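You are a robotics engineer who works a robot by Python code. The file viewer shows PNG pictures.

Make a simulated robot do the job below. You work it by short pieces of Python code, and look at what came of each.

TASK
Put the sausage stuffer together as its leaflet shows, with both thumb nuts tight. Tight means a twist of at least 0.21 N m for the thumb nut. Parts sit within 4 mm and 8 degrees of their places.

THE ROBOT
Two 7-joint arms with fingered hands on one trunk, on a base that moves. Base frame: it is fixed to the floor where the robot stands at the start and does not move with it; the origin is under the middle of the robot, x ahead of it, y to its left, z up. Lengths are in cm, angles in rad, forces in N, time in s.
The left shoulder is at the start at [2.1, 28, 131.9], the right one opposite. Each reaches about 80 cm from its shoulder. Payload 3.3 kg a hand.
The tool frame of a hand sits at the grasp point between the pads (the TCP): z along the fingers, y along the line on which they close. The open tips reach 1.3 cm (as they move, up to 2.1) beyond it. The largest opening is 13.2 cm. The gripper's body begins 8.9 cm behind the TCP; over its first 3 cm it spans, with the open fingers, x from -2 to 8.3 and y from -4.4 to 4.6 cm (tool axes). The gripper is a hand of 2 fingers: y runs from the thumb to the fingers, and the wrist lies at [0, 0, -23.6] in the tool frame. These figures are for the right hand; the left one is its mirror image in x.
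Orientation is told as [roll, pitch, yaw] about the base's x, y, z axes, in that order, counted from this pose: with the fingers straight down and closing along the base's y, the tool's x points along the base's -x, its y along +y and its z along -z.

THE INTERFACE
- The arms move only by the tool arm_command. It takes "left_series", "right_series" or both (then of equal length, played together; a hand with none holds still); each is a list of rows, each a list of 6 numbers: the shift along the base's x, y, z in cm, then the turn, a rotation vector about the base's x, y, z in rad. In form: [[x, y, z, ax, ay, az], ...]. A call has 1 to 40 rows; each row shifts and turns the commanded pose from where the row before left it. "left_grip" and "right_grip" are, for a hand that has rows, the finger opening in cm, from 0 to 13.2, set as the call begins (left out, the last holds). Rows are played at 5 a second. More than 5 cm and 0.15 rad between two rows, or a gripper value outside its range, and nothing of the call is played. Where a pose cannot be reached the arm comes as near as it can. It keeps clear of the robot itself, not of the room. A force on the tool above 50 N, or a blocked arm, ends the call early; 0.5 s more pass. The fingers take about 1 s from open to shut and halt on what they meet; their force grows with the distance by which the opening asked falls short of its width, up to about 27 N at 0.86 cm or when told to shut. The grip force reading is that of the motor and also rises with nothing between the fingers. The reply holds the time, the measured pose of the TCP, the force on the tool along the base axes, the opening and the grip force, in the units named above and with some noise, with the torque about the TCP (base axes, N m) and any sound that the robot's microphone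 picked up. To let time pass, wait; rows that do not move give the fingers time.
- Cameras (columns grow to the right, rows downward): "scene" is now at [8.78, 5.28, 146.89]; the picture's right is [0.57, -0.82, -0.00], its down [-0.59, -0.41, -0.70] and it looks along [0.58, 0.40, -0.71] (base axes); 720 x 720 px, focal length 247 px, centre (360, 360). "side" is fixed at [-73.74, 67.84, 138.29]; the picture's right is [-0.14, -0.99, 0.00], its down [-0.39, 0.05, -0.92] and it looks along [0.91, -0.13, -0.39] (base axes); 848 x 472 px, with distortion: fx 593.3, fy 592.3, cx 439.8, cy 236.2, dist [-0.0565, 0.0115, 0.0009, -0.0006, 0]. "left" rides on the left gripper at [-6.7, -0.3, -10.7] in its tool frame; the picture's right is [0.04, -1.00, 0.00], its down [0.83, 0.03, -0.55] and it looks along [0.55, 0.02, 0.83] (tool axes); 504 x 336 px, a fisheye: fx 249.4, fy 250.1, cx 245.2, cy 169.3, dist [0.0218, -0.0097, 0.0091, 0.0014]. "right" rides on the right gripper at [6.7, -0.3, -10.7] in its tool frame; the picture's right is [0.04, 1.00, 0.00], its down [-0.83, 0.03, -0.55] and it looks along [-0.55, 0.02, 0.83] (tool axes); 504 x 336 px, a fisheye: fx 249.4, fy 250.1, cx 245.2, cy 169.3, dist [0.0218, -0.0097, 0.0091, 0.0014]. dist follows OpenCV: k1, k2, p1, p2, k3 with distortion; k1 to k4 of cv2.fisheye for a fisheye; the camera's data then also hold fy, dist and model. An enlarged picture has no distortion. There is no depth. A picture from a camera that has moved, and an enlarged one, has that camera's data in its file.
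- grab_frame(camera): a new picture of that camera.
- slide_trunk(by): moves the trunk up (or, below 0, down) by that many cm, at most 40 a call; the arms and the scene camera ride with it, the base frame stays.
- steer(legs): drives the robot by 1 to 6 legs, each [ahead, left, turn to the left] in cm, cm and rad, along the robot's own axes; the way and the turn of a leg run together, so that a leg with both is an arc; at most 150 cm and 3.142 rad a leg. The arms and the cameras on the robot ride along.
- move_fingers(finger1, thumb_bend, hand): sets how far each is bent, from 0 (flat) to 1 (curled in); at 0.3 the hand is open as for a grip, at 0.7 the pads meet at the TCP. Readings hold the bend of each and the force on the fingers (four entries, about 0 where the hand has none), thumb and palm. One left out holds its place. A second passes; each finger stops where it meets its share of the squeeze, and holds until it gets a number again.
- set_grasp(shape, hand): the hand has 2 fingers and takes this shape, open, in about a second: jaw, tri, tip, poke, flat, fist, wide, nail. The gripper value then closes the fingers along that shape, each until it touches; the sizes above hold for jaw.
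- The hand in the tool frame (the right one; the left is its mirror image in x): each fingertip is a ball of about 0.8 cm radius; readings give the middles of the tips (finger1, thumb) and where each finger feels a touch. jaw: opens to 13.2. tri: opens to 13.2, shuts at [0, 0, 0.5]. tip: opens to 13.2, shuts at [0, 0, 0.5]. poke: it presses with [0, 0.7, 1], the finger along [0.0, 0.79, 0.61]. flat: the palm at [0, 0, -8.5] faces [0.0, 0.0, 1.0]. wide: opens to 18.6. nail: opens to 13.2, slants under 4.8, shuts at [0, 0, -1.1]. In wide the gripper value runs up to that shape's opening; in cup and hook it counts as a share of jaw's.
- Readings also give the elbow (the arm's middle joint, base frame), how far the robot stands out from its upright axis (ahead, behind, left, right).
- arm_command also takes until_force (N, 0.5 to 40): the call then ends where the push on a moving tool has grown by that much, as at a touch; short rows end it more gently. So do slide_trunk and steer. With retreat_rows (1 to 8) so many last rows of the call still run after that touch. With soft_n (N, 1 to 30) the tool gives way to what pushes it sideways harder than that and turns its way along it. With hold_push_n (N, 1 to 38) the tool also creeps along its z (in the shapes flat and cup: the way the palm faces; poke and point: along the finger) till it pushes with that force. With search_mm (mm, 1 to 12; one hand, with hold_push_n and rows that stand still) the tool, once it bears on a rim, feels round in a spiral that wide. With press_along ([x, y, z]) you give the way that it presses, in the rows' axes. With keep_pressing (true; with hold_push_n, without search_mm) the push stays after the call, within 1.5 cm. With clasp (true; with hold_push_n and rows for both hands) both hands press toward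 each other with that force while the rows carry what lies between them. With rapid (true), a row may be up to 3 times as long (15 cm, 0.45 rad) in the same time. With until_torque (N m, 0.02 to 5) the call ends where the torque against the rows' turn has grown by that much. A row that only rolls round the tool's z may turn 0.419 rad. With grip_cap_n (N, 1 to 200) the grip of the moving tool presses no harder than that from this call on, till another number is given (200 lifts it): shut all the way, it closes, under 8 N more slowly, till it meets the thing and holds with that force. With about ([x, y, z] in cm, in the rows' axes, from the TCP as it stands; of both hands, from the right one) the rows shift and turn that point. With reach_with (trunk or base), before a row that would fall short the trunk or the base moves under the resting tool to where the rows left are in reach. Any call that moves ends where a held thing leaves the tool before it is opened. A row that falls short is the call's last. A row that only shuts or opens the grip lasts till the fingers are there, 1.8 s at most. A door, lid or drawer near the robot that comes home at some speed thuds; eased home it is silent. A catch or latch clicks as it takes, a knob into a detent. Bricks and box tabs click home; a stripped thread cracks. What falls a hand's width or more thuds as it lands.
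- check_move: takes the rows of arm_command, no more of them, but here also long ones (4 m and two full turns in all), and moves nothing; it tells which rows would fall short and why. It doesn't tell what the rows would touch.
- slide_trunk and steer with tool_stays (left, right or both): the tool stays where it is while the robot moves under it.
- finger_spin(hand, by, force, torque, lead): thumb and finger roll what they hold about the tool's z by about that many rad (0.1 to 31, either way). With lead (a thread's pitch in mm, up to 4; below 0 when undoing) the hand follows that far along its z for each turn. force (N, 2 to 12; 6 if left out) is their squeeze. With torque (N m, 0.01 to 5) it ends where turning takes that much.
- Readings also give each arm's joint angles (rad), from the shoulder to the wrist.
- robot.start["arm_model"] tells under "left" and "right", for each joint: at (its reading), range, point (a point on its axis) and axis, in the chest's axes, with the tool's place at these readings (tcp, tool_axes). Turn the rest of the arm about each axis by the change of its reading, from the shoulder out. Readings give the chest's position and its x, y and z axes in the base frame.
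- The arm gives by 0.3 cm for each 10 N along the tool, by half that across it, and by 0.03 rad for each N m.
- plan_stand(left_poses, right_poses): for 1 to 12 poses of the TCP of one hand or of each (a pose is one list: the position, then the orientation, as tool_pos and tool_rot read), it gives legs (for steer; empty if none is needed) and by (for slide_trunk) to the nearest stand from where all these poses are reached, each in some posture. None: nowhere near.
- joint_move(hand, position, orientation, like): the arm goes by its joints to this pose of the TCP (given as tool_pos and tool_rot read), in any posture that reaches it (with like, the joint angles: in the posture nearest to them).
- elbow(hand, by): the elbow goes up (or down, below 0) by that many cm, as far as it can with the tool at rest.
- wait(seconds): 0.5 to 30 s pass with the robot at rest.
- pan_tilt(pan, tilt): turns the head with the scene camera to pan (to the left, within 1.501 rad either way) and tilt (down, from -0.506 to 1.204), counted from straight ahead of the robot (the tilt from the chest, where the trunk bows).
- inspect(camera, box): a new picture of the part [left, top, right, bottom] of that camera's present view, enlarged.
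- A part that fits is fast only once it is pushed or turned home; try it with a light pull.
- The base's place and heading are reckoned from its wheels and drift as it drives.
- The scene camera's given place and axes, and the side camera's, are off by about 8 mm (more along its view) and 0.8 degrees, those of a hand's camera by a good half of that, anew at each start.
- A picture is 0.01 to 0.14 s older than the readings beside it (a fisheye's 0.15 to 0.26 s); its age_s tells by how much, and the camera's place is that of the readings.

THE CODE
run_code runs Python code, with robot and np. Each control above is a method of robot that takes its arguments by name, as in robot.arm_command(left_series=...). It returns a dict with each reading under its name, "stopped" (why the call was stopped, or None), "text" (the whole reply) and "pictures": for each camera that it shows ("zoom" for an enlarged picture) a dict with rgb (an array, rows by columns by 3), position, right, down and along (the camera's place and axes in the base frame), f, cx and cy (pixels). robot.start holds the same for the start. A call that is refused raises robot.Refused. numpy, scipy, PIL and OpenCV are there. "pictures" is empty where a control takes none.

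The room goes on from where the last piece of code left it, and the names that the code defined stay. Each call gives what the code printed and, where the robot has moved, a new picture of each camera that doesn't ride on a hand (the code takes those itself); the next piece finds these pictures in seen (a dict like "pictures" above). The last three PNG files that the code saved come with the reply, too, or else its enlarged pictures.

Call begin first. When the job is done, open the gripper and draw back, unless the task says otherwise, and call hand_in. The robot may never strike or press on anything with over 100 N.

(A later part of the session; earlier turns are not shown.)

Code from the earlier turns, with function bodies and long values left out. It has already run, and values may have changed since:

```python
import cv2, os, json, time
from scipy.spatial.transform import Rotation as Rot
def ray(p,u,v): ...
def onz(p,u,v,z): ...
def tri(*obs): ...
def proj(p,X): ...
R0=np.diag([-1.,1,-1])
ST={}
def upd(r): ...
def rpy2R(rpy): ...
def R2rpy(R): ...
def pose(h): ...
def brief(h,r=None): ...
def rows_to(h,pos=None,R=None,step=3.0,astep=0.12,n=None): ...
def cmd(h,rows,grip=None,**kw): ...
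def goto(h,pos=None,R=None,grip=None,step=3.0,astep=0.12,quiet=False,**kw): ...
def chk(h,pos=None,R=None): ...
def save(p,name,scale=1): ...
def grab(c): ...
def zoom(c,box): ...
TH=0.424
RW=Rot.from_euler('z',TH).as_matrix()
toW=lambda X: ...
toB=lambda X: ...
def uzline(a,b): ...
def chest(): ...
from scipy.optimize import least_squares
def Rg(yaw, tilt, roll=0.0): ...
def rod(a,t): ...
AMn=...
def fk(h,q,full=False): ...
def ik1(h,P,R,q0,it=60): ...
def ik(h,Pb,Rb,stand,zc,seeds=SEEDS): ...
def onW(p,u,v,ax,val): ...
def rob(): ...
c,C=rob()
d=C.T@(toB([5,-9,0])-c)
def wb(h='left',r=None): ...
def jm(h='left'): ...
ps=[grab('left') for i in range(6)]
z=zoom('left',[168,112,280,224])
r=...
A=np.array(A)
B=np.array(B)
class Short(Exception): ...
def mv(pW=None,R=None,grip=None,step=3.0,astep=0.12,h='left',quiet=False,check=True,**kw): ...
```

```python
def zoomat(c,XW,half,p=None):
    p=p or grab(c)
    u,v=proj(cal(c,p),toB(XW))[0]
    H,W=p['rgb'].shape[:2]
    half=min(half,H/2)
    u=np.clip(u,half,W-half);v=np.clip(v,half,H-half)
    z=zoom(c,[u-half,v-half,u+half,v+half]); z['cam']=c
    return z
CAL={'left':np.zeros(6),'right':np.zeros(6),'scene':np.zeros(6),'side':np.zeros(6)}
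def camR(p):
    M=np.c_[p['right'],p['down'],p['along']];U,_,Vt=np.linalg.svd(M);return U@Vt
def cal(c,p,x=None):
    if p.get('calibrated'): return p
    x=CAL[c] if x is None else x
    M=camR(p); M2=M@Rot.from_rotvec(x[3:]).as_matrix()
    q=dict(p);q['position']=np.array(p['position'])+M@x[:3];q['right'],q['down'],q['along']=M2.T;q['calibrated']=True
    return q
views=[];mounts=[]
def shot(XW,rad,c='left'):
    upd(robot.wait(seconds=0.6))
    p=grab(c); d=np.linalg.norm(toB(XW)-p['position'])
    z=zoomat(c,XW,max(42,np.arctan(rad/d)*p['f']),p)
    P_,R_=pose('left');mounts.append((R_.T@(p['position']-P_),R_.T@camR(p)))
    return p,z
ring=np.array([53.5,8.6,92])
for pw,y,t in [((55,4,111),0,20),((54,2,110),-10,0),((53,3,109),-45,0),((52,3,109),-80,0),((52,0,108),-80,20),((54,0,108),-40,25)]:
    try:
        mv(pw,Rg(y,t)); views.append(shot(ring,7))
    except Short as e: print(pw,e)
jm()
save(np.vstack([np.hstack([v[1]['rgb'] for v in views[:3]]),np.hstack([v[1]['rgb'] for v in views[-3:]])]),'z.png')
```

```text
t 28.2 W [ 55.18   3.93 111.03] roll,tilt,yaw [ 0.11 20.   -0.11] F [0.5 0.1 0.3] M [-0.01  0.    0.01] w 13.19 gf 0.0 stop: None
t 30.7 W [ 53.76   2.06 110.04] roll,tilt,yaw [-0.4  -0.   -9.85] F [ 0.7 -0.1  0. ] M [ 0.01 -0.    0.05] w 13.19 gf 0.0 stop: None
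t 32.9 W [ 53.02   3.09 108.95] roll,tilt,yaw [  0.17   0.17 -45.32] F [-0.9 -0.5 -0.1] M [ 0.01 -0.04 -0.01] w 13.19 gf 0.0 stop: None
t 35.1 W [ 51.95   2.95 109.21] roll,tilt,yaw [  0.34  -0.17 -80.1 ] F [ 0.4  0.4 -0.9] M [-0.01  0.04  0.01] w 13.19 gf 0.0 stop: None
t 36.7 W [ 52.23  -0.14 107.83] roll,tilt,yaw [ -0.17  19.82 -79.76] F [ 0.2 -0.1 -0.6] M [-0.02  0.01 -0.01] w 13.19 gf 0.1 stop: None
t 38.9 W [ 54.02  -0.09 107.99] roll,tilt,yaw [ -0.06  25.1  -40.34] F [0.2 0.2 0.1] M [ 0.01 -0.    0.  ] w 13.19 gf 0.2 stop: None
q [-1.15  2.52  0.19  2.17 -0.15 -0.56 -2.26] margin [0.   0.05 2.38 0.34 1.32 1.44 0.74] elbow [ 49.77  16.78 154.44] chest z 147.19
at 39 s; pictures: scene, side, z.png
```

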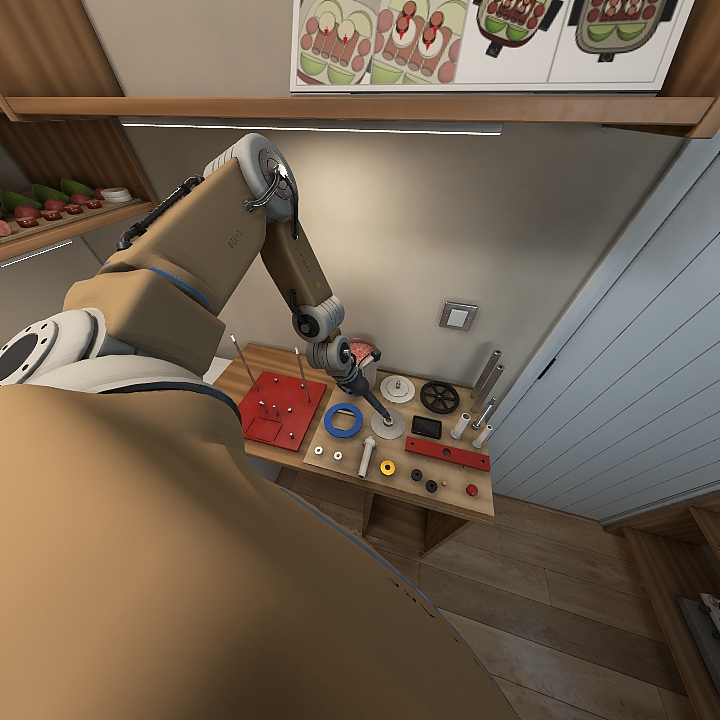

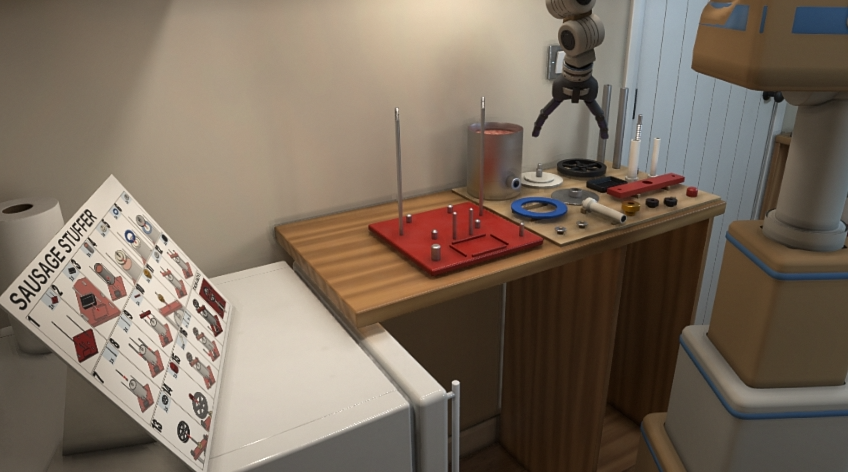

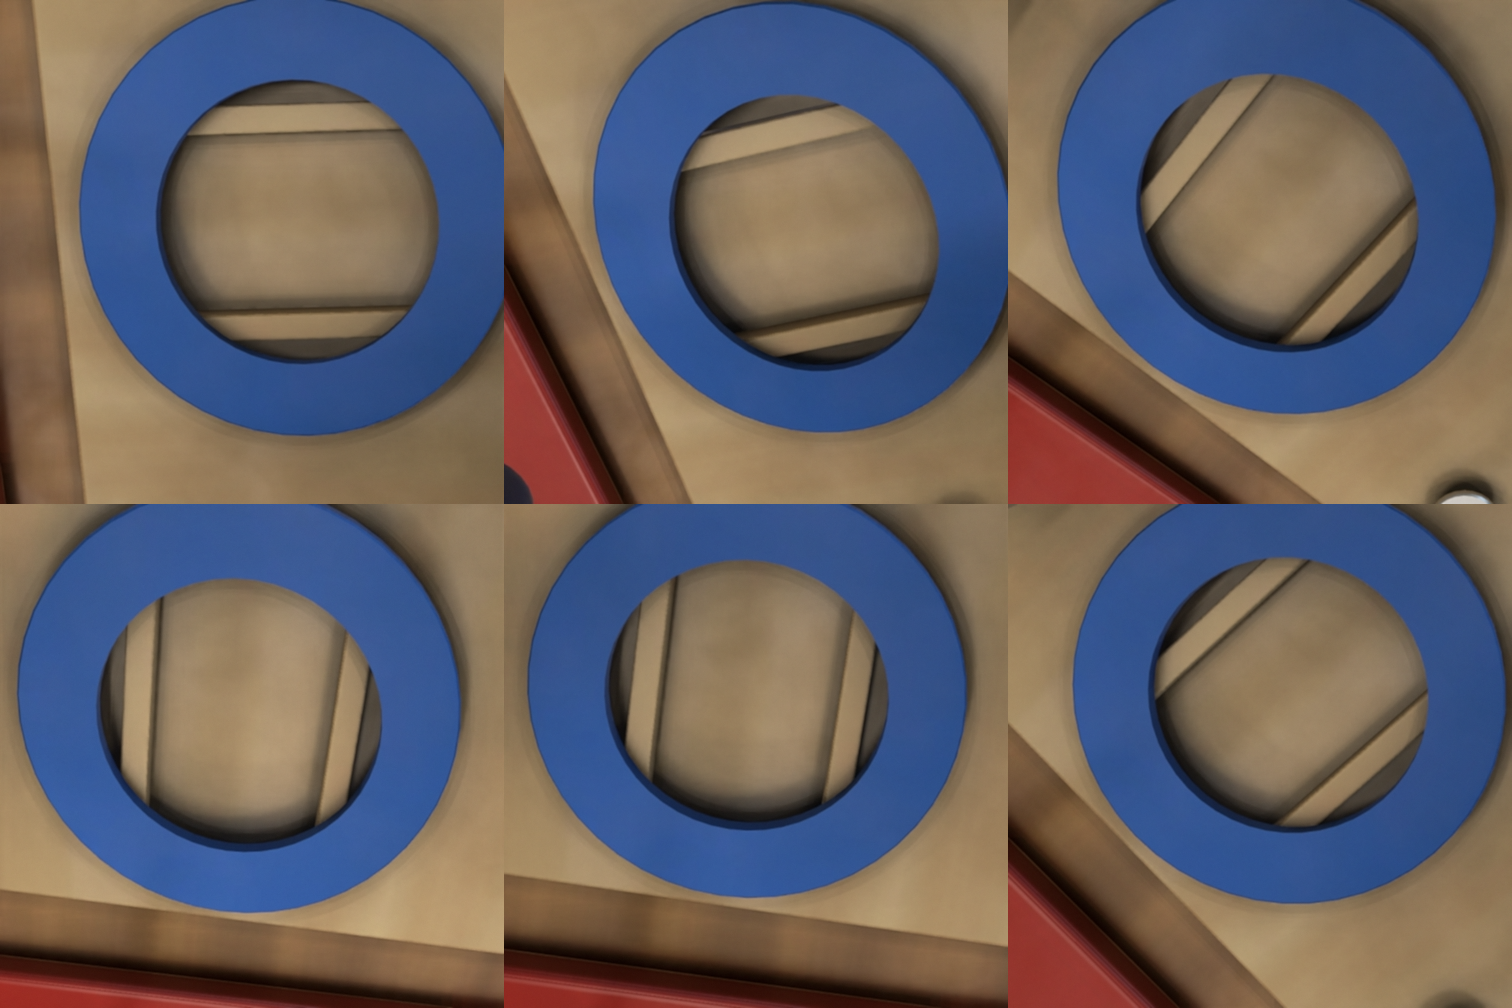

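```python
print(fk('left',[0,0,0,0.035,0,0,0],True)[3])
def iks(pW,R,h='left',n=24,dz=0,seed=0,show=True):
    c,C=chest();c=c+[0,0,dz];rg=AMn[h]['rg'];rs=np.random.RandomState(seed);out=[]
    for i in range(n):
        q,e,m=ik1(h,C.T@(toB(pW)-c),C.T@R,rg[:,0]+(rg[:,1]-rg[:,0])*(0.15+0.7*rs.rand(7)),it=50)
        if e<0.003 and all(np.abs(q-o[1]).max()>0.35 for o in out): out.append((m,q,toW(c+C@fk(h,q,True)[2][3])))
    out.sort(key=lambda o:-o[0])
    if show:
        for m,q,el in out[:5]: print('  m %.2f'%m,q,'elbow',el)
    return out
for pw,y,t in [((54,0,108),-40,25),((54,0,108),0,10),((57,31,108),0,30),((57,31,108),0,0),((58,-17,93),0,20),((70,8,103),0,30)]:
    print(pw,y,t);iks(pw,Rg(y,t))
```

```text
[[ 0.   -1.   -0.  ]
 [ 1.   -0.    0.  ]
 [-0.   -0.    1.  ]
 [-0.   -1.   -0.  ]
 [ 1.   -0.    0.04]
 [-0.   -1.   -0.  ]
 [-0.04 -0.    1.  ]]
(54, 0, 108) -40 25
  m 0.39 [ 1.18  1.12 -1.63  2.12 -0.93 -0.64 -2.52] elbow [ 46.17  28.15 141.51]
  m 0.27 [ 0.   -0.06  0.17  2.14  0.49 -1.73  0.77] elbow [ 22.94  11.37 118.24]
  m 0.25 [ 0.01  0.11 -0.04  2.12  0.89 -1.76  0.63] elbow [ 25.52  14.91 118.4 ]
  m 0.09 [ 1.73 -0.31  2.37  2.12  0.96 -0.64 -1.86] elbow [ 41.74  -6.74 149.81]
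  m 0.00 [-1.15  2.57  0.15  2.15 -0.1  -0.55 -2.23] elbow [ 49.5   15.   154.82]
(54, 0, 108) 0 10
  m 0.37 [ 1.66  0.75 -2.12  1.91 -1.1  -0.27 -1.47] elbow [ 50.3   17.4  147.84]
  m 0.02 [ 0.17  0.12 -0.01  1.97  0.08 -1.99  2.04] elbow [ 29.52  13.07 119.28]
  m 0.00 [ 1.9  -0.39  2.57  1.96  0.55 -0.13 -0.86] elbow [ 39.28  -8.1  153.86]
(57, 31, 108) 0 30
  m 0.51 [-0.62  2.02 -0.84  2.    0.32 -0.45 -2.4 ] elbow [ 41.9   33.25 154.94]
  m 0.47 [-0.06  1.87 -1.11  2.01  0.05 -0.43 -2.53] elbow [ 37.43  37.56 153.5 ]
  m 0.42 [ 0.29  1.84 -1.35  2.01 -0.06 -0.43 -2.59] elbow [ 35.45  39.06 152.34]
  m 0.32 [ 0.48 -0.06  1.57  2.01 -0.21 -1.68  0.69] elbow [ 33.37   7.86 121.42]
  m 0.31 [ 1.77  0.68  2.25  1.96  1.   -0.6  -2.07] elbow [ 49.75  20.01 149.91]
(57, 31, 108) 0 0
  m 0.50 [-0.65  1.85 -0.12  1.57 -0.78  0.22 -2.43] elbow [ 41.66  34.47 151.71]
  m 0.45 [ 1.71  0.5   2.11  1.54  0.96  0.15 -1.5 ] elbow [ 50.4   15.15 149.39]
  m 0.39 [-0.76  2.07 -0.35  1.61 -0.39  0.31 -2.22] elbow [ 44.06  30.65 154.91]
  m 0.26 [ 0.89  1.53 -1.25  1.48 -1.21  0.01 -2.66] elbow [ 39.23  37.   145.71]
  m 0.23 [ 0.47  1.52 -0.8   1.47 -1.24 -0.01 -2.67] elbow [ 39.09  37.07 145.22]
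(58, -17, 93) 0 20
  m 0.49 [ 0.91  0.09 -1.3   0.65 -0.81 -0.77 -2.44] elbow [ 41.46   1.74 130.09]
  m 0.37 [ 0.52 -0.03 -0.54  0.87  0.17 -1.17  2.46] elbow [ 34.19   3.3  123.36]
  m 0.20 [ 0.52 -0.2  -0.31  0.78  0.58 -1.04  1.94] elbow [ 31.97  -0.13 124.06]
(70, 8, 103) 0 30
  m 0.60 [ 1.33  0.95 -1.97  1.47 -0.68 -0.54 -2.16] elbow [ 48.36  23.43 141.7 ]
  m 0.60 [ 0.21  0.37  0.18  1.5  -0.46 -1.26  2.4 ] elbow [ 34.15  18.97 121.55]
  m 0.58 [ 0.93  0.99 -1.33  1.45 -0.82 -0.68 -2.42] elbow [ 46.01  25.63 136.99]
  m 0.52 [ 0.26  0.12  0.28  1.52  0.3  -1.28  1.51] elbow [ 31.96  12.42 120.15]
  m 0.31 [ 0.43 -0.09  0.49  1.46  0.78 -1.14  0.8 ] elbow [ 32.89   5.37 121.91]
at 39 s; pictures: none, as the robot has not moved
```

```python
r=upd(robot.elbow(hand='left',by=-10));print(r['stopped']);wb();jm()
for pw,y,t in [((58,2,112),-30,45),((56,4,110),15,10),((53,6,110),35,0),((58,-6,112),-15,0),((55,7,100),0,0)]:
    try:
        if pw[2]==100: mv((55,7,111),Rg(y,t),quiet=True); pw=(54,7,102)
        mv(pw,Rg(y,t)); views.append(shot(ring,8.5));jm()
    except Short as e: print(pw,e)
save(np.hstack([v[1]['rgb'] for v in views[6:]]),'z.png',0.7)
```

```text
None
t 39.9 W [ 53.88   0.12 108.07] roll,tilt,yaw [  0.06  25.15 -40.57] F [-0.3  0.7 -0.3] M [ 0.    0.   -0.02] w 13.19 gf 0.0 stop: None
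q [-1.15  2.52  0.19  2.17 -0.15 -0.56 -2.26] margin [0.   0.05 2.38 0.34 1.32 1.44 0.74] elbow [ 49.77  16.78 154.44] chest z 147.15
(58, 2, 112) left hand would fall short: row 4 (row 4: joint 1 at its end (1 is at the shoulder); short by 1.4 cm and 0.105 rad; another posture of the arm reaches the last pose; with reach_with the robot looks for a place from which the rows are in reach)
t 42.1 W [ 56.09   3.85 109.94] roll,tilt,yaw [ 0.06  9.97 15.7 ] F [ 0.5 -0.2 -0.8] M [-0.02  0.04  0.02] w 13.19 gf 0.0 stop: None
q [-1.13  2.52  0.5   1.96 -0.78 -0.1  -1.16] margin [0.02 0.05 2.06 0.55 0.68 1.9  1.84] elbow [ 49.05  15.65 155.5 ] chest z 147.04
t 44.0 W [ 52.78   6.11 109.88] roll,tilt,yaw [ 0.11 -0.17 34.72] F [-0.3  0.3 -0.5] M [-0.04 -0.01 -0.01] w 13.19 gf 0.0 stop: None
q [-1.1   2.36  0.5   1.98 -0.78  0.04 -0.96] margin [0.05 0.2  2.07 0.54 0.68 1.96 2.05] elbow [ 48.61  20.22 154.81] chest z 147.01
(58, -6, 112) left hand would fall short: row 5, 6, 7, 8 (row 5: joint 1, 2 at its end (1 is at the shoulder); short by 1.7 cm and 0.105 rad; another posture of the arm reaches the last pose; with reach_with the robot looks for a place from which the rows are in reach)
(54, 7, 102) left hand would fall short: row 3, 4 (row 3: joint 1, 2 at its end (1 is at the shoulder); short by 1.7 cm and 0.0 rad; another posture of the arm reaches the last pose; with reach_with the robot looks for a place from which the rows are in reach)
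at 47 s; pictures: scene, side, z.png
```

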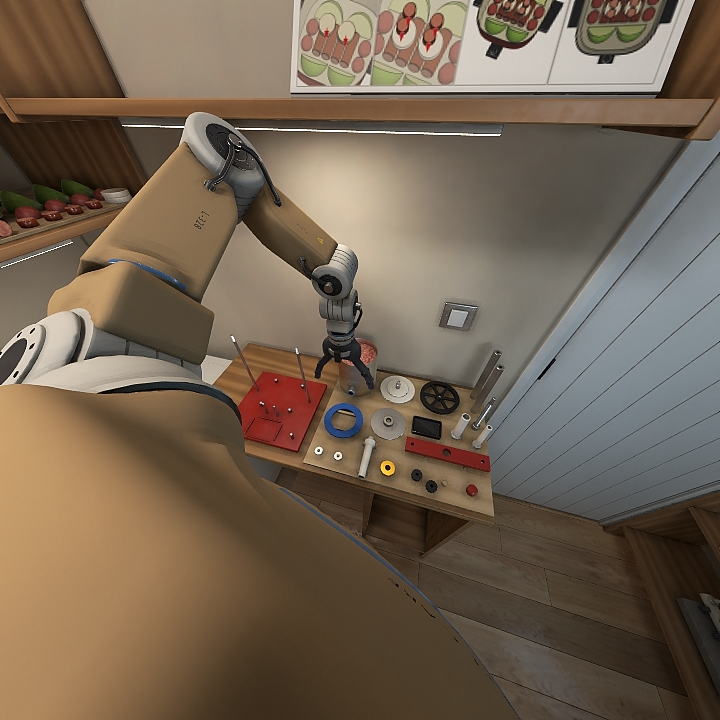

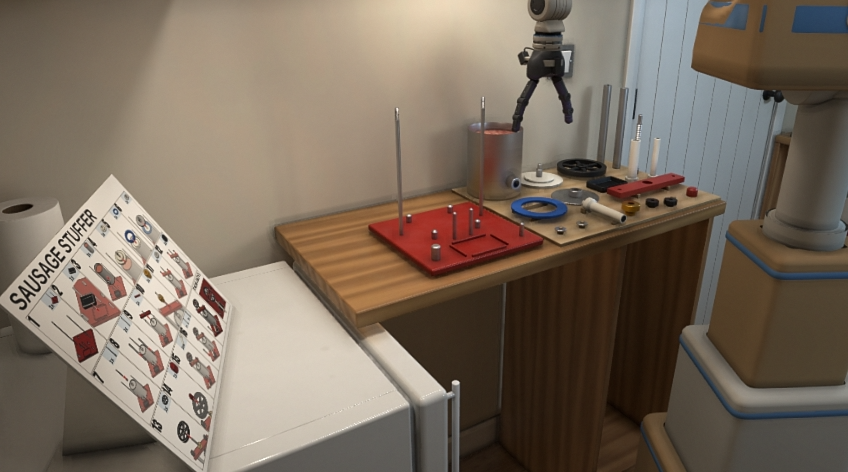

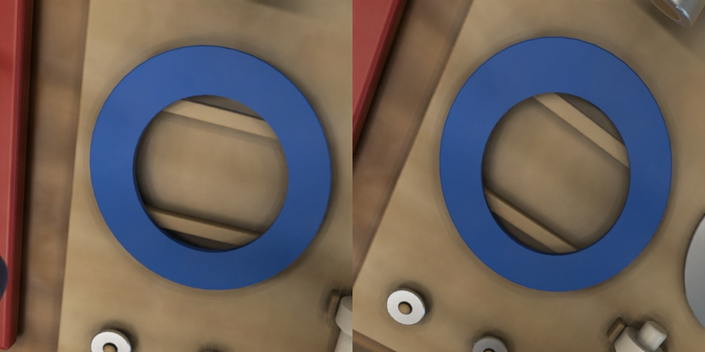

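```python
def simj(q1,h='left'):
    q0=np.array(ST[h+'_joint angles']);c,C=chest()
    for s in np.linspace(0,1,9):
        P,Rt,pts,_=fk(h,q0+(q1-q0)*s,True);print('   tcp',toW(c+C@P),'wrist',toW(c+C@pts[5]),'z-axis',toW(C@Rt[:,2]))
mv((50,5,123),Rg(0,0))
mv((44,30,124),Rg(20,0));jm()
c,C=chest()
q,e,m=ik1('left',C.T@(toB((44,30,124))-c),C.T@Rg(20,0),[1.3,1.2,-1.5,1.9,-1.1,0,-2.0]);print(q,e,m);simj(q)
o=iks((44,30,124),Rg(20,0))
```

```text
t 48.2 W [ 49.93   4.87 123.16] roll,tilt,yaw [ 0.    0.23 -0.17] F [ 0.1 -0.3 -0.3] M [-0.03  0.01  0.02] w 13.19 gf 0.1 stop: None
t 50.4 W [ 44.19  30.25 123.8 ] roll,tilt,yaw [-0.57  0.11 19.82] F [-0.6  0.3 -0.7] M [-0.01  0.03 -0.02] w 13.19 gf 0.0 stop: None
q [ 0.65  2.24 -0.89  2.3  -1.12  0.31 -1.93] margin [1.8  0.33 1.68 0.21 0.34 1.7  1.08] elbow [ 26.51  39.53 161.64] chest z 147.4
[ 0.53  2.28 -0.86  2.3  -1.02  0.31 -1.9 ] 4.2680676288266905e-16 0.2130598494928515
   tcp [ 43.85  30.18 124.09] wrist [ 43.69  30.38 147.72] z-axis [ 0.01 -0.01 -1.  ]
   tcp [ 43.86  30.16 124.08] wrist [ 43.72  30.34 147.71] z-axis [ 0.01 -0.01 -1.  ]
   tcp [ 43.88  30.14 124.07] wrist [ 43.76  30.3  147.7 ] z-axis [ 0.   -0.01 -1.  ]
   tcp [ 43.9   30.12 124.06] wrist [ 43.8   30.25 147.69] z-axis [ 0.   -0.01 -1.  ]
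   tcp [ 43.92  30.1  124.05] wrist [ 43.83  30.21 147.68] z-axis [ 0. -0. -1.]
   tcp [ 43.94  30.08 124.04] wrist [ 43.87  30.16 147.67] z-axis [ 0. -0. -1.]
   tcp [ 43.96  30.06 124.03] wrist [ 43.91  30.11 147.66] z-axis [ 0. -0. -1.]
   tcp [ 43.98  30.03 124.01] wrist [ 43.95  30.06 147.64] z-axis [ 0. -0. -1.]
   tcp [ 44.  30. 124.] wrist [ 43.99  30.   147.63] z-axis [-0.  0. -1.]
  m 0.21 [ 0.53  2.28 -0.86  2.3  -1.02  0.31 -1.9 ] elbow [ 27.13  38.11 163.32]
  m 0.21 [ 2.29  0.26  1.66  2.3   0.88  0.32 -1.76] elbow [ 44.09  12.37 165.48]
at 50 s; pictures: scene, side
```

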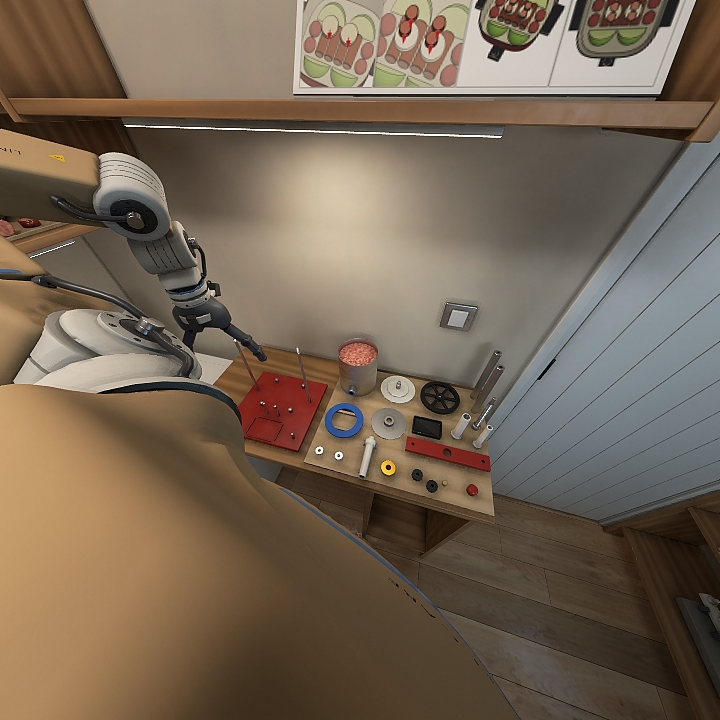

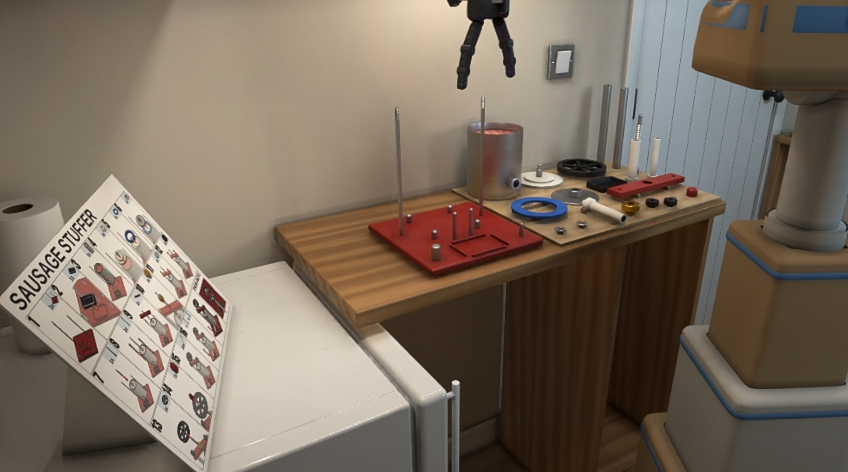

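```python
c,C=chest()
def ikq(pW,R,q0,h='left'):
    c,C=chest();return ik1(h,C.T@(toB(pW)-c),C.T@R,q0)
for pw,y,t in [((50,15,126),-10,70),((45,35,124),20,60),((35,50,122),60,55),((30,55,120),70,45)]:
    q,e,m=ikq(pw,Rg(y,t),[0.2,0.3,0,2.0,0,-1.2,1.5]);print(pw,q,round(e,3),m);simj(q)
```

```text
(50, 15, 126) [-1.1   0.    0.55  2.51 -0.09 -0.57  2.11] 0.592 0.0
   tcp [ 43.85  30.18 124.09] wrist [ 43.69  30.38 147.72] z-axis [ 0.01 -0.01 -1.  ]
   tcp [ 45.67  19.14 119.07] wrist [ 46.16  23.57 142.28] z-axis [-0.02 -0.19 -0.98]
   tcp [ 43.43   7.3  116.03] wrist [ 45.45  17.69 137.15] z-axis [-0.09 -0.44 -0.89]
   tcp [ 40.41  -2.87 116.55] wrist [ 43.03  13.5  133.39] z-axis [-0.11 -0.69 -0.71]
   tcp [ 40.02  -9.28 119.52] wrist [ 40.28  11.37 131.  ] z-axis [-0.01 -0.87 -0.49]
   tcp [ 43.39 -10.23 121.92] wrist [ 37.81  11.49 129.37] z-axis [ 0.24 -0.92 -0.32]
   tcp [ 48.31  -4.7  121.18] wrist [ 35.28  13.81 127.97] z-axis [ 0.55 -0.78 -0.29]
   tcp [ 50.45   7.06 117.34] wrist [ 31.8   17.94 126.96] z-axis [ 0.79 -0.46 -0.41]
   tcp [ 45.98  22.88 113.61] wrist [ 26.67  22.99 127.23] z-axis [ 0.82 -0.   -0.58]
(45, 35, 124) [-1.15 -0.08  1.22  2.51 -0.55 -0.66  2.87] 0.329 0.0
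   tcp [ 43.85  30.18 124.09] wrist [ 43.69  30.38 147.72] z-axis [ 0.01 -0.01 -1.  ]
   tcp [ 47.11  19.05 120.2 ] wrist [ 46.57  22.96 143.5 ] z-axis [ 0.02 -0.17 -0.99]
   tcp [ 46.52   7.16 118.13] wrist [ 46.4   17.04 139.6 ] z-axis [ 0.   -0.42 -0.91]
   tcp [ 45.47  -2.23 119.33] wrist [ 44.88  13.64 136.83] z-axis [ 0.02 -0.67 -0.74]
   tcp [ 47.14  -6.38 122.2 ] wrist [ 43.18  13.18 134.86] z-axis [ 0.17 -0.83 -0.54]
   tcp [ 51.55  -3.41 123.56] wrist [ 41.23  15.63 133.03] z-axis [ 0.44 -0.81 -0.4 ]
   tcp [ 55.     7.16 121.71] wrist [ 38.01  20.45 131.35] z-axis [ 0.72 -0.56 -0.41]
   tcp [ 52.51  23.5  118.7 ] wrist [ 32.5   26.45 130.92] z-axis [ 0.85 -0.12 -0.52]
   tcp [ 41.65  41.13 119.59] wrist [ 24.83  31.79 133.32] z-axis [ 0.71  0.4  -0.58]
(35, 50, 122) [ 1.23  2.57 -2.57  2.51  0.95 -1.07  2.98] 0.07 0.0
   tcp [ 43.85  30.18 124.09] wrist [ 43.69  30.38 147.72] z-axis [ 0.01 -0.01 -1.  ]
   tcp [ 46.7   29.62 122.3 ] wrist [ 42.25  31.38 145.44] z-axis [ 0.19 -0.07 -0.98]
   tcp [ 49.41  29.52 121.66] wrist [ 40.5   32.21 143.38] z-axis [ 0.38 -0.11 -0.92]
   tcp [ 51.65  30.47 122.09] wrist [ 38.51  32.82 141.59] z-axis [ 0.56 -0.1  -0.83]
   tcp [ 52.91  32.91 123.18] wrist [ 36.35  33.25 140.04] z-axis [ 0.7  -0.01 -0.71]
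   tcp [ 52.5   36.84 124.35] wrist [ 34.05  33.51 138.73] z-axis [ 0.78  0.14 -0.61]
   tcp [ 49.82  41.74 124.92] wrist [ 31.61  33.63 137.61] z-axis [ 0.77  0.34 -0.54]
   tcp [ 44.5   46.58 124.38] wrist [ 29.01  33.59 136.62] z-axis [ 0.66  0.55 -0.52]
   tcp [ 36.67  50.01 122.58] wrist [ 26.23  33.37 135.71] z-axis [ 0.44  0.7  -0.56]
(30, 55, 120) [ 1.09  2.57 -2.38  2.36  0.2  -0.91  3.  ] 0.893 0.0
   tcp [ 43.85  30.18 124.09] wrist [ 43.69  30.38 147.72] z-axis [ 0.01 -0.01 -1.  ]
   tcp [ 45.24  31.78 122.28] wrist [ 42.28  31.98 145.72] z-axis [ 0.13 -0.01 -0.99]
   tcp [ 46.28  33.71 120.86] wrist [ 40.51  33.48 143.77] z-axis [ 0.24  0.01 -0.97]
   tcp [ 46.79  36.06 119.81] wrist [ 38.44  34.79 141.88] z-axis [ 0.35  0.05 -0.93]
   tcp [ 46.54  38.86 119.07] wrist [ 36.09  35.84 140.04] z-axis [ 0.44  0.13 -0.89]
   tcp [ 45.28  42.06 118.52] wrist [ 33.53  36.57 138.27] z-axis [ 0.5   0.23 -0.84]
   tcp [ 42.75  45.43 118.05] wrist [ 30.79  36.95 136.58] z-axis [ 0.51  0.36 -0.78]
   tcp [ 38.78  48.63 117.54] wrist [ 27.94  36.94 134.98] z-axis [ 0.46  0.49 -0.74]
   tcp [ 33.33  51.2  116.93] wrist [ 25.02  36.53 133.49] z-axis [ 0.35  0.62 -0.7 ]
at 50 s; pictures: none, as the robot has not moved
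```

```python
for pw,y,t in [((60,-8,120),-30,40),((58,-8,120),-30,30)]:
    q,e,m=ikq(pw,Rg(y,t),[0.2,0.3,0,2.0,0,-1.2,1.5]);print(pw,q,round(e,3),m);simj(q)
```

```text
(60, -8, 120) [ 0.25  0.15 -0.16  2.17  0.36 -1.72  1.44] 0.0 0.28555019732386433
   tcp [ 43.85  30.18 124.09] wrist [ 43.69  30.38 147.72] z-axis [ 0.01 -0.01 -1.  ]
   tcp [ 52.65  19.81 121.52] wrist [ 47.11  24.59 143.99] z-axis [ 0.23 -0.2  -0.95]
   tcp [ 58.57   7.87 122.44] wrist [ 48.76  18.37 141.2 ] z-axis [ 0.41 -0.44 -0.79]
   tcp [ 62.25  -2.07 126.45] wrist [ 49.08  12.48 139.61] z-axis [ 0.56 -0.62 -0.56]
   tcp [ 64.95  -7.73 131.33] wrist [ 48.65   7.52 139.1 ] z-axis [ 0.69 -0.65 -0.33]
   tcp [ 67.18  -8.98 134.07] wrist [ 48.01   3.83 139.28] z-axis [ 0.81 -0.54 -0.22]
   tcp [ 68.15  -7.7  132.55] wrist [ 47.51   1.46 139.54] z-axis [ 0.87 -0.39 -0.3 ]
   tcp [ 66.17  -6.66 126.97] wrist [ 47.2    0.19 139.29] z-axis [ 0.8  -0.29 -0.52]
   tcp [ 60.  -8. 120.] wrist [ 46.84  -0.4  138.1 ] z-axis [ 0.56 -0.32 -0.77]
(58, -8, 120) [ 0.36  0.15 -0.18  2.13  0.29 -1.96  1.52] 0.0 0.049003544739024685
   tcp [ 43.85  30.18 124.09] wrist [ 43.69  30.38 147.72] z-axis [ 0.01 -0.01 -1.  ]
   tcp [ 53.51  20.38 121.82] wrist [ 47.19  24.73 144.17] z-axis [ 0.27 -0.18 -0.95]
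   tcp [ 60.37   9.01 123.19] wrist [ 49.05  18.57 141.59] z-axis [ 0.48 -0.4  -0.78]
   tcp [ 64.78  -0.29 127.49] wrist [ 49.61  12.62 140.2 ] z-axis [ 0.64 -0.55 -0.54]
   tcp [ 67.7   -5.31 132.22] wrist [ 49.37   7.47 139.9 ] z-axis [ 0.78 -0.54 -0.32]
   tcp [ 69.52  -6.24 134.33] wrist [ 48.83   3.48 140.31] z-axis [ 0.88 -0.41 -0.25]
   tcp [ 69.42  -5.31 132.06] wrist [ 48.35   0.72 140.89] z-axis [ 0.89 -0.26 -0.37]
   tcp [ 65.89  -5.32 126.21] wrist [ 48.04  -1.   141.08] z-axis [ 0.76 -0.18 -0.63]
   tcp [ 58.  -8. 120.] wrist [ 47.76  -2.09 140.46] z-axis [ 0.43 -0.25 -0.87]
at 50 s; pictures: none, as the robot has not moved
```

```python
mv((48,3,126),Rg(0,0),grip=1);jm()
q,e,m=ikq((61,-8,122),Rg(-30,45),[0.25,0.15,-0.16,2.17,0.36,-1.72,1.44]);print(q,e,m);simj(q)
def jmove(pW,R,q,h='left'):
    r=upd(robot.joint_move(hand=h,position=toB(pW).tolist(),orientation=R2rpy(R).tolist(),like=list(map(float,q))));wb(h,r);jm(h);return r
```

```text
t 53.5 W [ 48.1    2.87 126.15] roll,tilt,yaw [ 0.17 -0.06  0.63] F [-0.9 -0.   1. ] M [0.02 0.   0.01] w 1.05 gf 0.0 stop: None
q [-0.62  2.42  0.65  2.25 -1.02  0.41 -1.27] margin [0.54 0.15 1.91 0.26 0.45 1.6  1.73] elbow [ 43.87  21.69 165.11] chest z 147.38
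[ 0.26  0.18 -0.18  2.21  0.5  -1.67  1.34] 7.666222898323642e-16 0.3027392527461745
   tcp [ 47.64   2.75 126.34] wrist [ 47.61   2.68 149.97] z-axis [ 0.  0. -1.]
   tcp [ 53.75  -1.55 128.34] wrist [ 49.44   7.51 149.74] z-axis [ 0.18 -0.38 -0.91]
   tcp [ 60.22  -3.46 132.75] wrist [ 50.35  11.37 148.27] z-axis [ 0.42 -0.63 -0.66]
   tcp [ 66.12  -1.91 137.33] wrist [ 50.63  13.76 145.87] z-axis [ 0.66 -0.66 -0.36]
   tcp [ 70.48   2.22 139.44] wrist [ 50.51  14.35 143.02] z-axis [ 0.84 -0.51 -0.15]
   tcp [ 72.56   6.25 137.44] wrist [ 50.11  13.05 140.33] z-axis [ 0.95 -0.29 -0.12]
   tcp [ 71.92   6.86 131.86] wrist [ 49.42  10.01 138.38] z-axis [ 0.95 -0.13 -0.28]
   tcp [ 68.19   1.95 125.48] wrist [ 48.3    5.58 137.71] z-axis [ 0.84 -0.15 -0.52]
   tcp [ 61.  -8. 122.] wrist [ 46.52   0.36 138.71] z-axis [ 0.61 -0.35 -0.71]
at 54 s; pictures: scene, side
```

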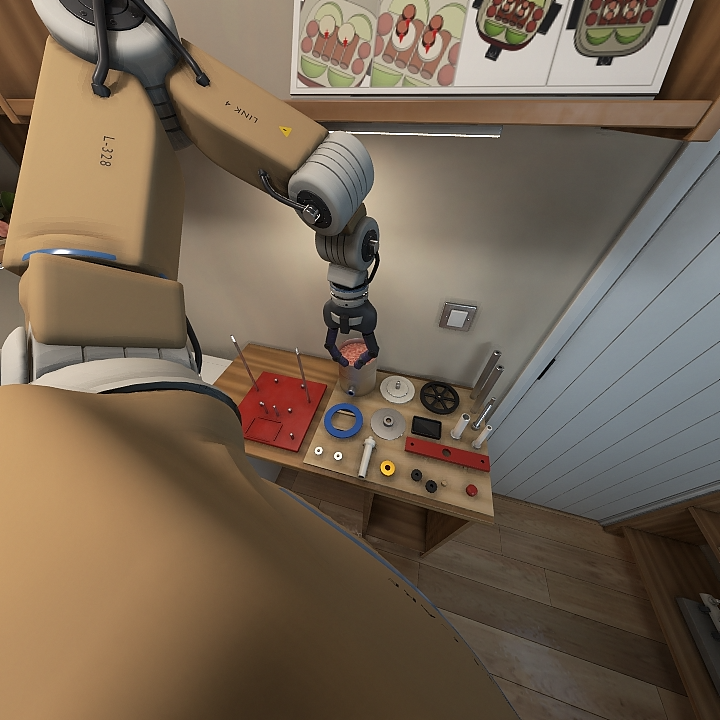

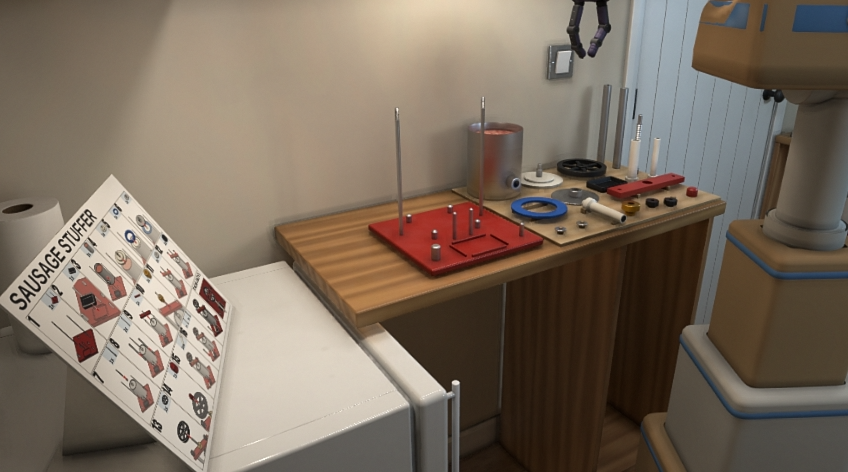

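```python
fz=[]
def fzoom():
    p=grab('scene'); return zoomat('scene',toW(pose('left')[0])+[0,0,3.5],60,p)['rgb']
fz.append(fzoom())
cmd('left',[[0]*6]*5,10.5);print(ST['left_fingertips'],ST['left_bend']);fz.append(fzoom())
cmd('left',[[0]*6]*5,2.5);print(ST['left_fingertips'],ST['left_bend']);fz.append(fzoom())
upd(robot.set_grasp(shape='nail',hand='left'));cmd('left',[[0]*6]*6,2.5);print(ST['left_fingertips'],ST['left_bend']);fz.append(fzoom())
upd(robot.set_grasp(shape='tip',hand='left'));cmd('left',[[0]*6]*6,2.5);print(ST['left_fingertips'],ST['left_bend']);fz.append(fzoom())
upd(robot.set_grasp(shape='jaw',hand='left'));cmd('left',[[0]*6]*6,0.5);print(ST['left_fingertips'],ST['left_bend']);fz.append(fzoom())
save(np.vstack([np.hstack(fz[:3]),np.hstack(fz[3:])]),'f.png',0.75)
r=jmove((61,-8,122),Rg(-30,45),q)
```

```text
[[0.0, 5.99, 0.59], [-0.05, -6.04, 0.55]] [0.39, 0.39]
[[0.0, 2.02, 0.48], [0.02, -2.13, 0.59]] [0.63, 0.63]
[[-0.02, 1.93, -1.07], [0.05, -2.14, -1.15]] [0.68, 0.52]
[[0.06, 2.03, 0.51], [0.04, -2.08, 0.52]] [0.63, 0.63]
[[0.06, 0.98, 0.39], [-0.01, -1.1, 0.48]] [0.69, 0.69]
t 75.7 W [ 60.92  -8.01 122.02] roll,tilt,yaw [ -0.34  45.03 -29.85] F [-0.2 -0.7 -0.5] M [ 0.01 -0.01  0.  ] w 0.44 gf 0.0 stop: None
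q [ 0.26  0.21 -0.21  2.23  0.51 -1.69  1.37] margin [1.41 0.61 2.36 0.28 0.96 0.32 1.63] elbow [ 32.72  13.71 120.27] chest z 147.24
at 76 s; pictures: scene, side, f.png
```

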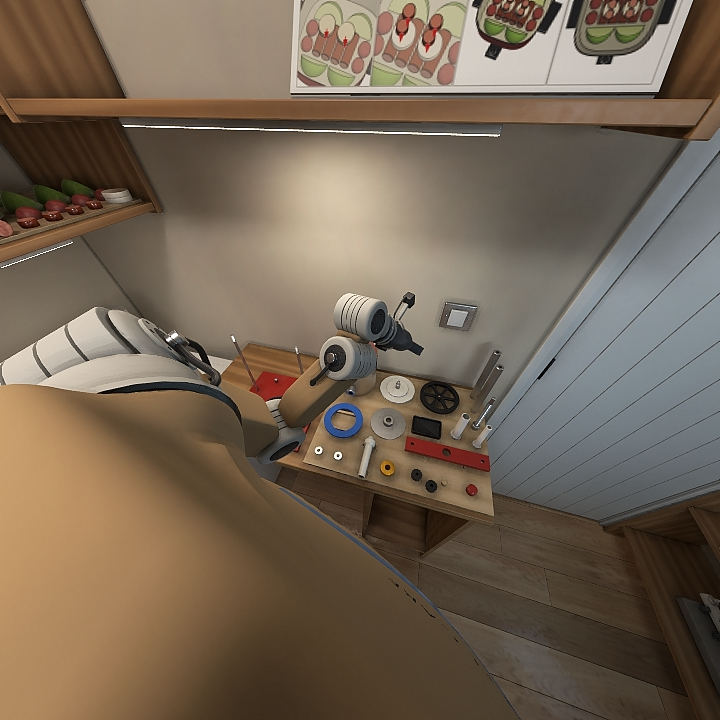

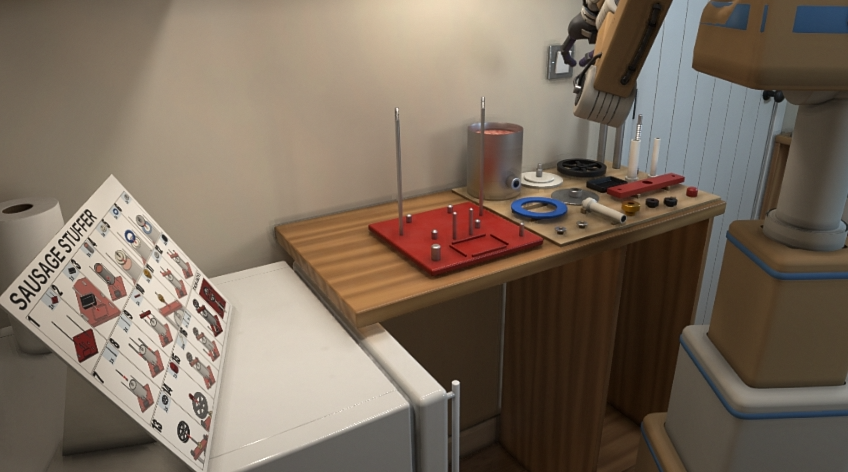

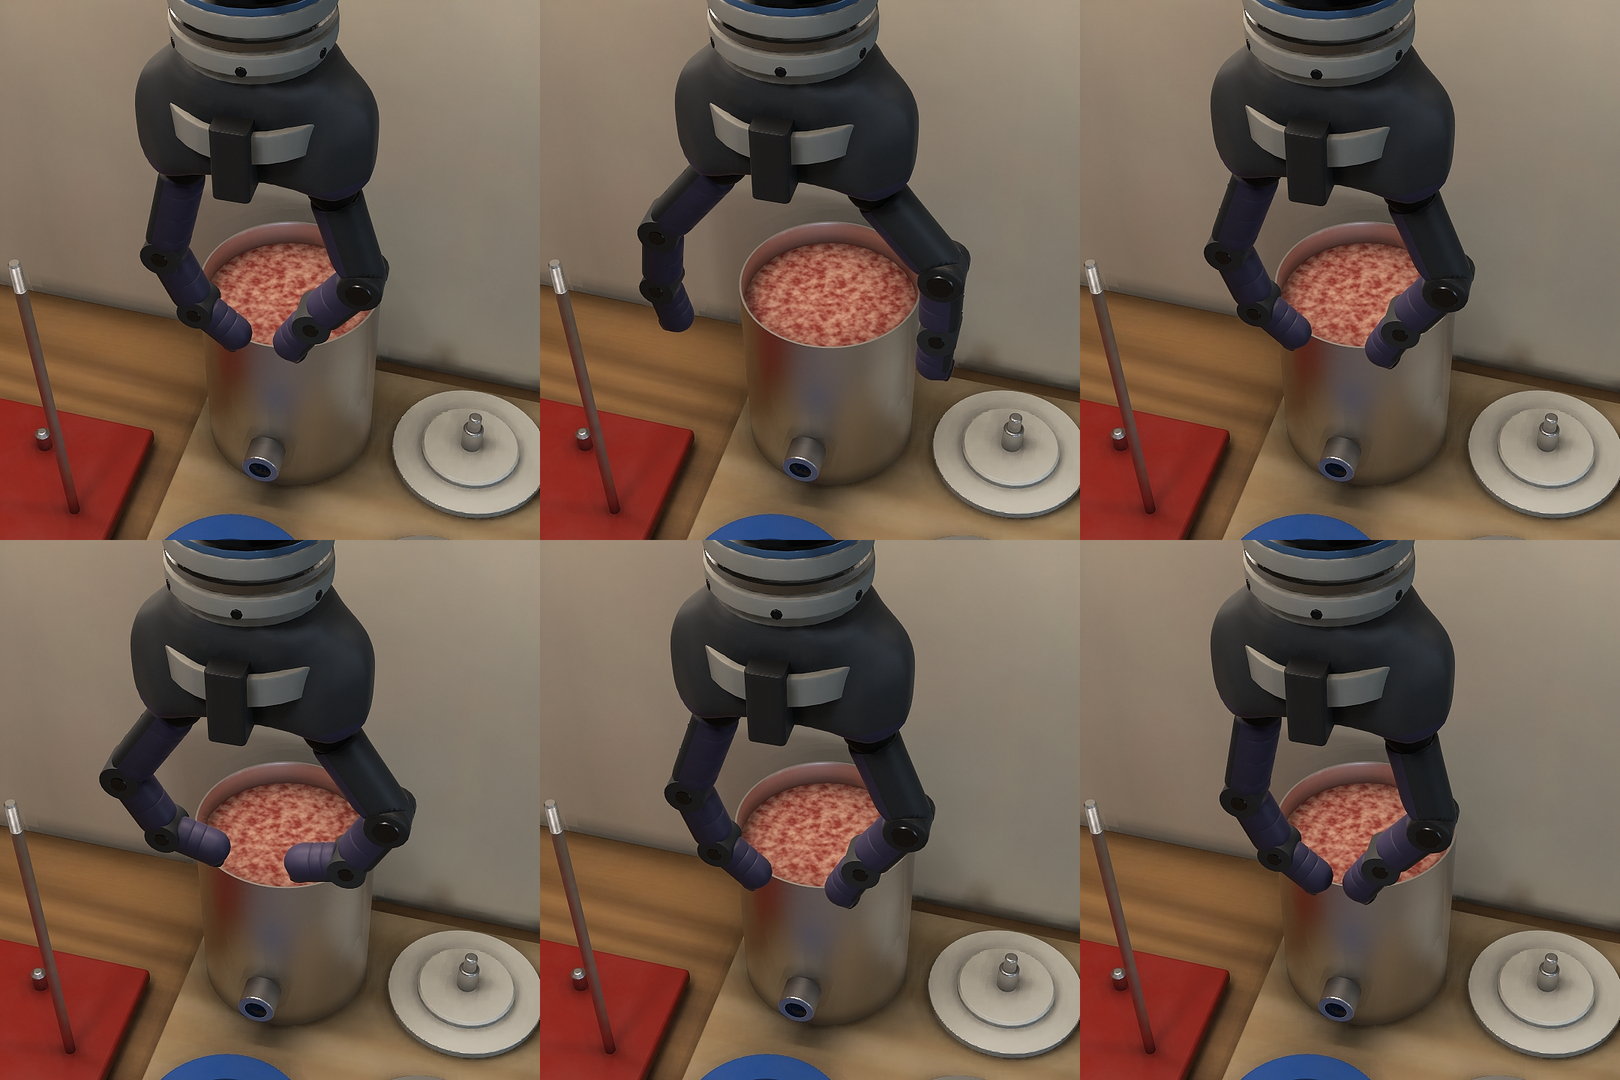

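```python
for pw,y,t in [((59,2,112),-30,45),((58,-3,112),-10,30),((56,7,110),10,35),((55,7,101),0,30),((54,6,100),-35,15)]:
    try:
        mv(pw,Rg(y,t),grip=13.2); views.append(shot(ring,8));jm()
    except Short as e: print(pw,e)
from scipy.ndimage import map_coordinates,gaussian_filter
def ringpts(z):
    im=z['rgb'].astype(float); b=(im[...,2]-im[...,0])
    m=(b>15)&(im[...,2]>1.5*im[...,0])&(im[...,2]>1.25*im[...,1])
    n,lab,st,_=cv2.connectedComponentsWithStats(m.astype(np.uint8));k=1+np.argmax(st[1:,4])
    cs,hi=cv2.findContours((lab==k).astype(np.uint8),cv2.RETR_CCOMP,cv2.CHAIN_APPROX_NONE)
    pts=np.vstack([c_[:,0] for c_ in cs if len(c_)>200]).astype(float)[::4]
    H,W=b.shape;pts=pts[(pts[:,0]>8)&(pts[:,1]>8)&(pts[:,0]<W-9)&(pts[:,1]<H-9)]
    g=gaussian_filter((lab==k).astype(float),3);gy,gx=np.gradient(g)
    nn=np.c_[gx[pts[:,1].astype(int),pts[:,0].astype(int)],gy[pts[:,1].astype(int),pts[:,0].astype(int)]];nn/=np.linalg.norm(nn,axis=1)[:,None]
    s=np.arange(-5,5.01,0.25);out=[]
    for p_,n_ in zip(pts,nn):
        xy=p_+s[:,None]*n_;pr=map_coordinates(b,[xy[:,1],xy[:,0]],order=1)
        if pr[-1]<70 or pr[0]>-25: continue   # only clean top-edge against bright wood
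        mid=(pr[0]+pr[-1])/2;i=np.argmax(pr>mid);out.append(p_+n_*(s[i-1]+0.25*(mid-pr[i-1])/(pr[i]-pr[i-1])))
    return np.array(out)
RP=[ringpts(v[1]) for v in views];print([len(x) for x in RP])
def raysW(p,uv):
    d=np.c_[(uv[:,0]-p['cx'])/p['f'],(uv[:,1]-p['cy'])/p.get('fy',p['f']),np.ones(len(uv))]@np.array([p['right'],p['down'],p['along']])
    return toW(p['position']),toW(d)
def res(x,det=False):
    out=[]
    for (p,z),uv in zip(views,RP):
        o,d=raysW(cal('left',z,x[:6]),uv)
        Xt=o+d*((x[8]-o[2])/d[:,2])[:,None];Xb=o+d*((x[8]-x[11]-o[2])/d[:,2])[:,None]
        rt=np.linalg.norm(Xt[:,:2]-x[6:8],axis=1);rb=np.linalg.norm(Xb[:,:2]-x[6:8],axis=1)
        e=np.where(rt>4.3,np.minimum(rt,rb)-x[9],np.maximum(rt,rb)-x[10]);out.append(e)
    return out if det else np.concatenate(out)
x0=np.r_[np.zeros(6),54.0,8.0,92,5.2,3.3,0.3]
s=least_squares(res,x0,loss='soft_l1',f_scale=0.02)
np.set_printoptions(precision=4);print(s.x);print([ (round(e.mean(),3),round(e.std(),3)) for e in res(s.x,True)])
J=s.jac;print(np.sqrt(np.diag(np.linalg.inv(J.T@J)))*0.02*5)
print(np.mean([m[0] for m in mounts],0),np.std([m[0] for m in mounts],0));print(np.mean([m[1] for m in mounts],0));np.set_printoptions(precision=2)
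```

```text
(59, 2, 112) left hand would fall short: row 5 (row 5: the arm would meet the robot's body; short by 1.9 cm and 0.0 rad; another posture of the arm reaches the last pose; with reach_with the robot looks for a place from which the rows are in reach)
t 77.5 W [ 58.26  -3.02 111.92] roll,tilt,yaw [ 0.4  30.14 -9.91] F [ 0.5 -0.2  0. ] M [ 0.05 -0.    0.  ] w 13.12 gf 0.2 stop: None
q [ 0.2   0.43 -0.44  2.09  0.48 -1.75  1.97] margin [1.35 0.83 2.12 0.42 0.99 0.26 1.03] elbow [ 33.82  19.82 121.81] chest z 147.24
t 79.5 W [ 55.88   6.92 110.31] roll,tilt,yaw [ 0.06 35.12  9.85] F [ 0.1 -0.2 -0.2] M [ 0.04 -0.03 -0.01] w 13.12 gf 0.1 stop: None
q [ 0.04  0.83 -0.62  2.26  0.46 -1.71  2.63] margin [1.19 1.23 1.95 0.25 1.   0.3  0.37] elbow [ 34.49  30.14 126.42] chest z 147.29
t 81.5 W [ 54.97   7.01 100.71] roll,tilt,yaw [ 0.06 29.79 -0.11] F [0.9 0.5 0.2] M [ 0.03 -0.    0.  ] w 13.12 gf 0.0 stop: None
q [-0.25  0.34 -0.17  2.02  0.44 -1.32  1.97] margin [0.9  0.74 2.4  0.49 1.02 0.68 1.03] elbow [ 22.6   24.2  120.05] chest z 147.36
t 83.8 W [ 53.98   5.87 100.17] roll,tilt,yaw [  0.4   14.95 -34.78] F [ 0.4 -0.3  0.7] M [-0.01 -0.02  0.05] w 13.12 gf 0.1 stop: None
q [ 0.03 -0.18  0.57  1.92 -0.2  -1.63  1.11] margin [1.18 0.22 1.99 0.6  1.27 0.38 1.89] elbow [ 22.12   9.45 118.36] chest z 147.38
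[265, 245, 280, 272, 265, 247, 243, 281, 246, 295, 328, 255]
[ 0.1751  0.3713  0.1277  0.0003 -0.0094  0.004  54.1497  7.7061 91.9068  6.2528  4.0312  0.2178]
[(np.float64(0.001), np.float64(0.031)), (np.float64(0.007), np.float64(0.026)), (np.float64(-0.005), np.float64(0.025)), (np.float64(-0.016), np.float64(0.034)), (np.float64(0.013), np.float64(0.016)), (np.float64(0.027), np.float64(0.032)), (np.float64(-0.023), np.float64(0.021)), (np.float64(-0.01), np.float64(0.026)), (np.float64(-0.018), np.float64(0.034)), (np.float64(-0.002), np.float64(0.017)), (np.float64(0.024), np.float64(0.036)), (np.float64(-0.003), np.float64(0.115))]
[0.048  0.0469 0.0287 0.0016 0.0015 0.0007 0.0102 0.0109 0.0594 0.0162 0.0105 0.0808]
[ -6.7054  -0.2432 -10.6453] [0.1065 0.0645 0.0907]
[[ 0.0403  0.8329  0.5519]
 [-0.9992  0.0334  0.0225]
 [ 0.0003 -0.5524  0.8336]]
at 84 s; pictures: scene, side, 161_zoom.png, 166_zoom.png, 171_zoom.png
```

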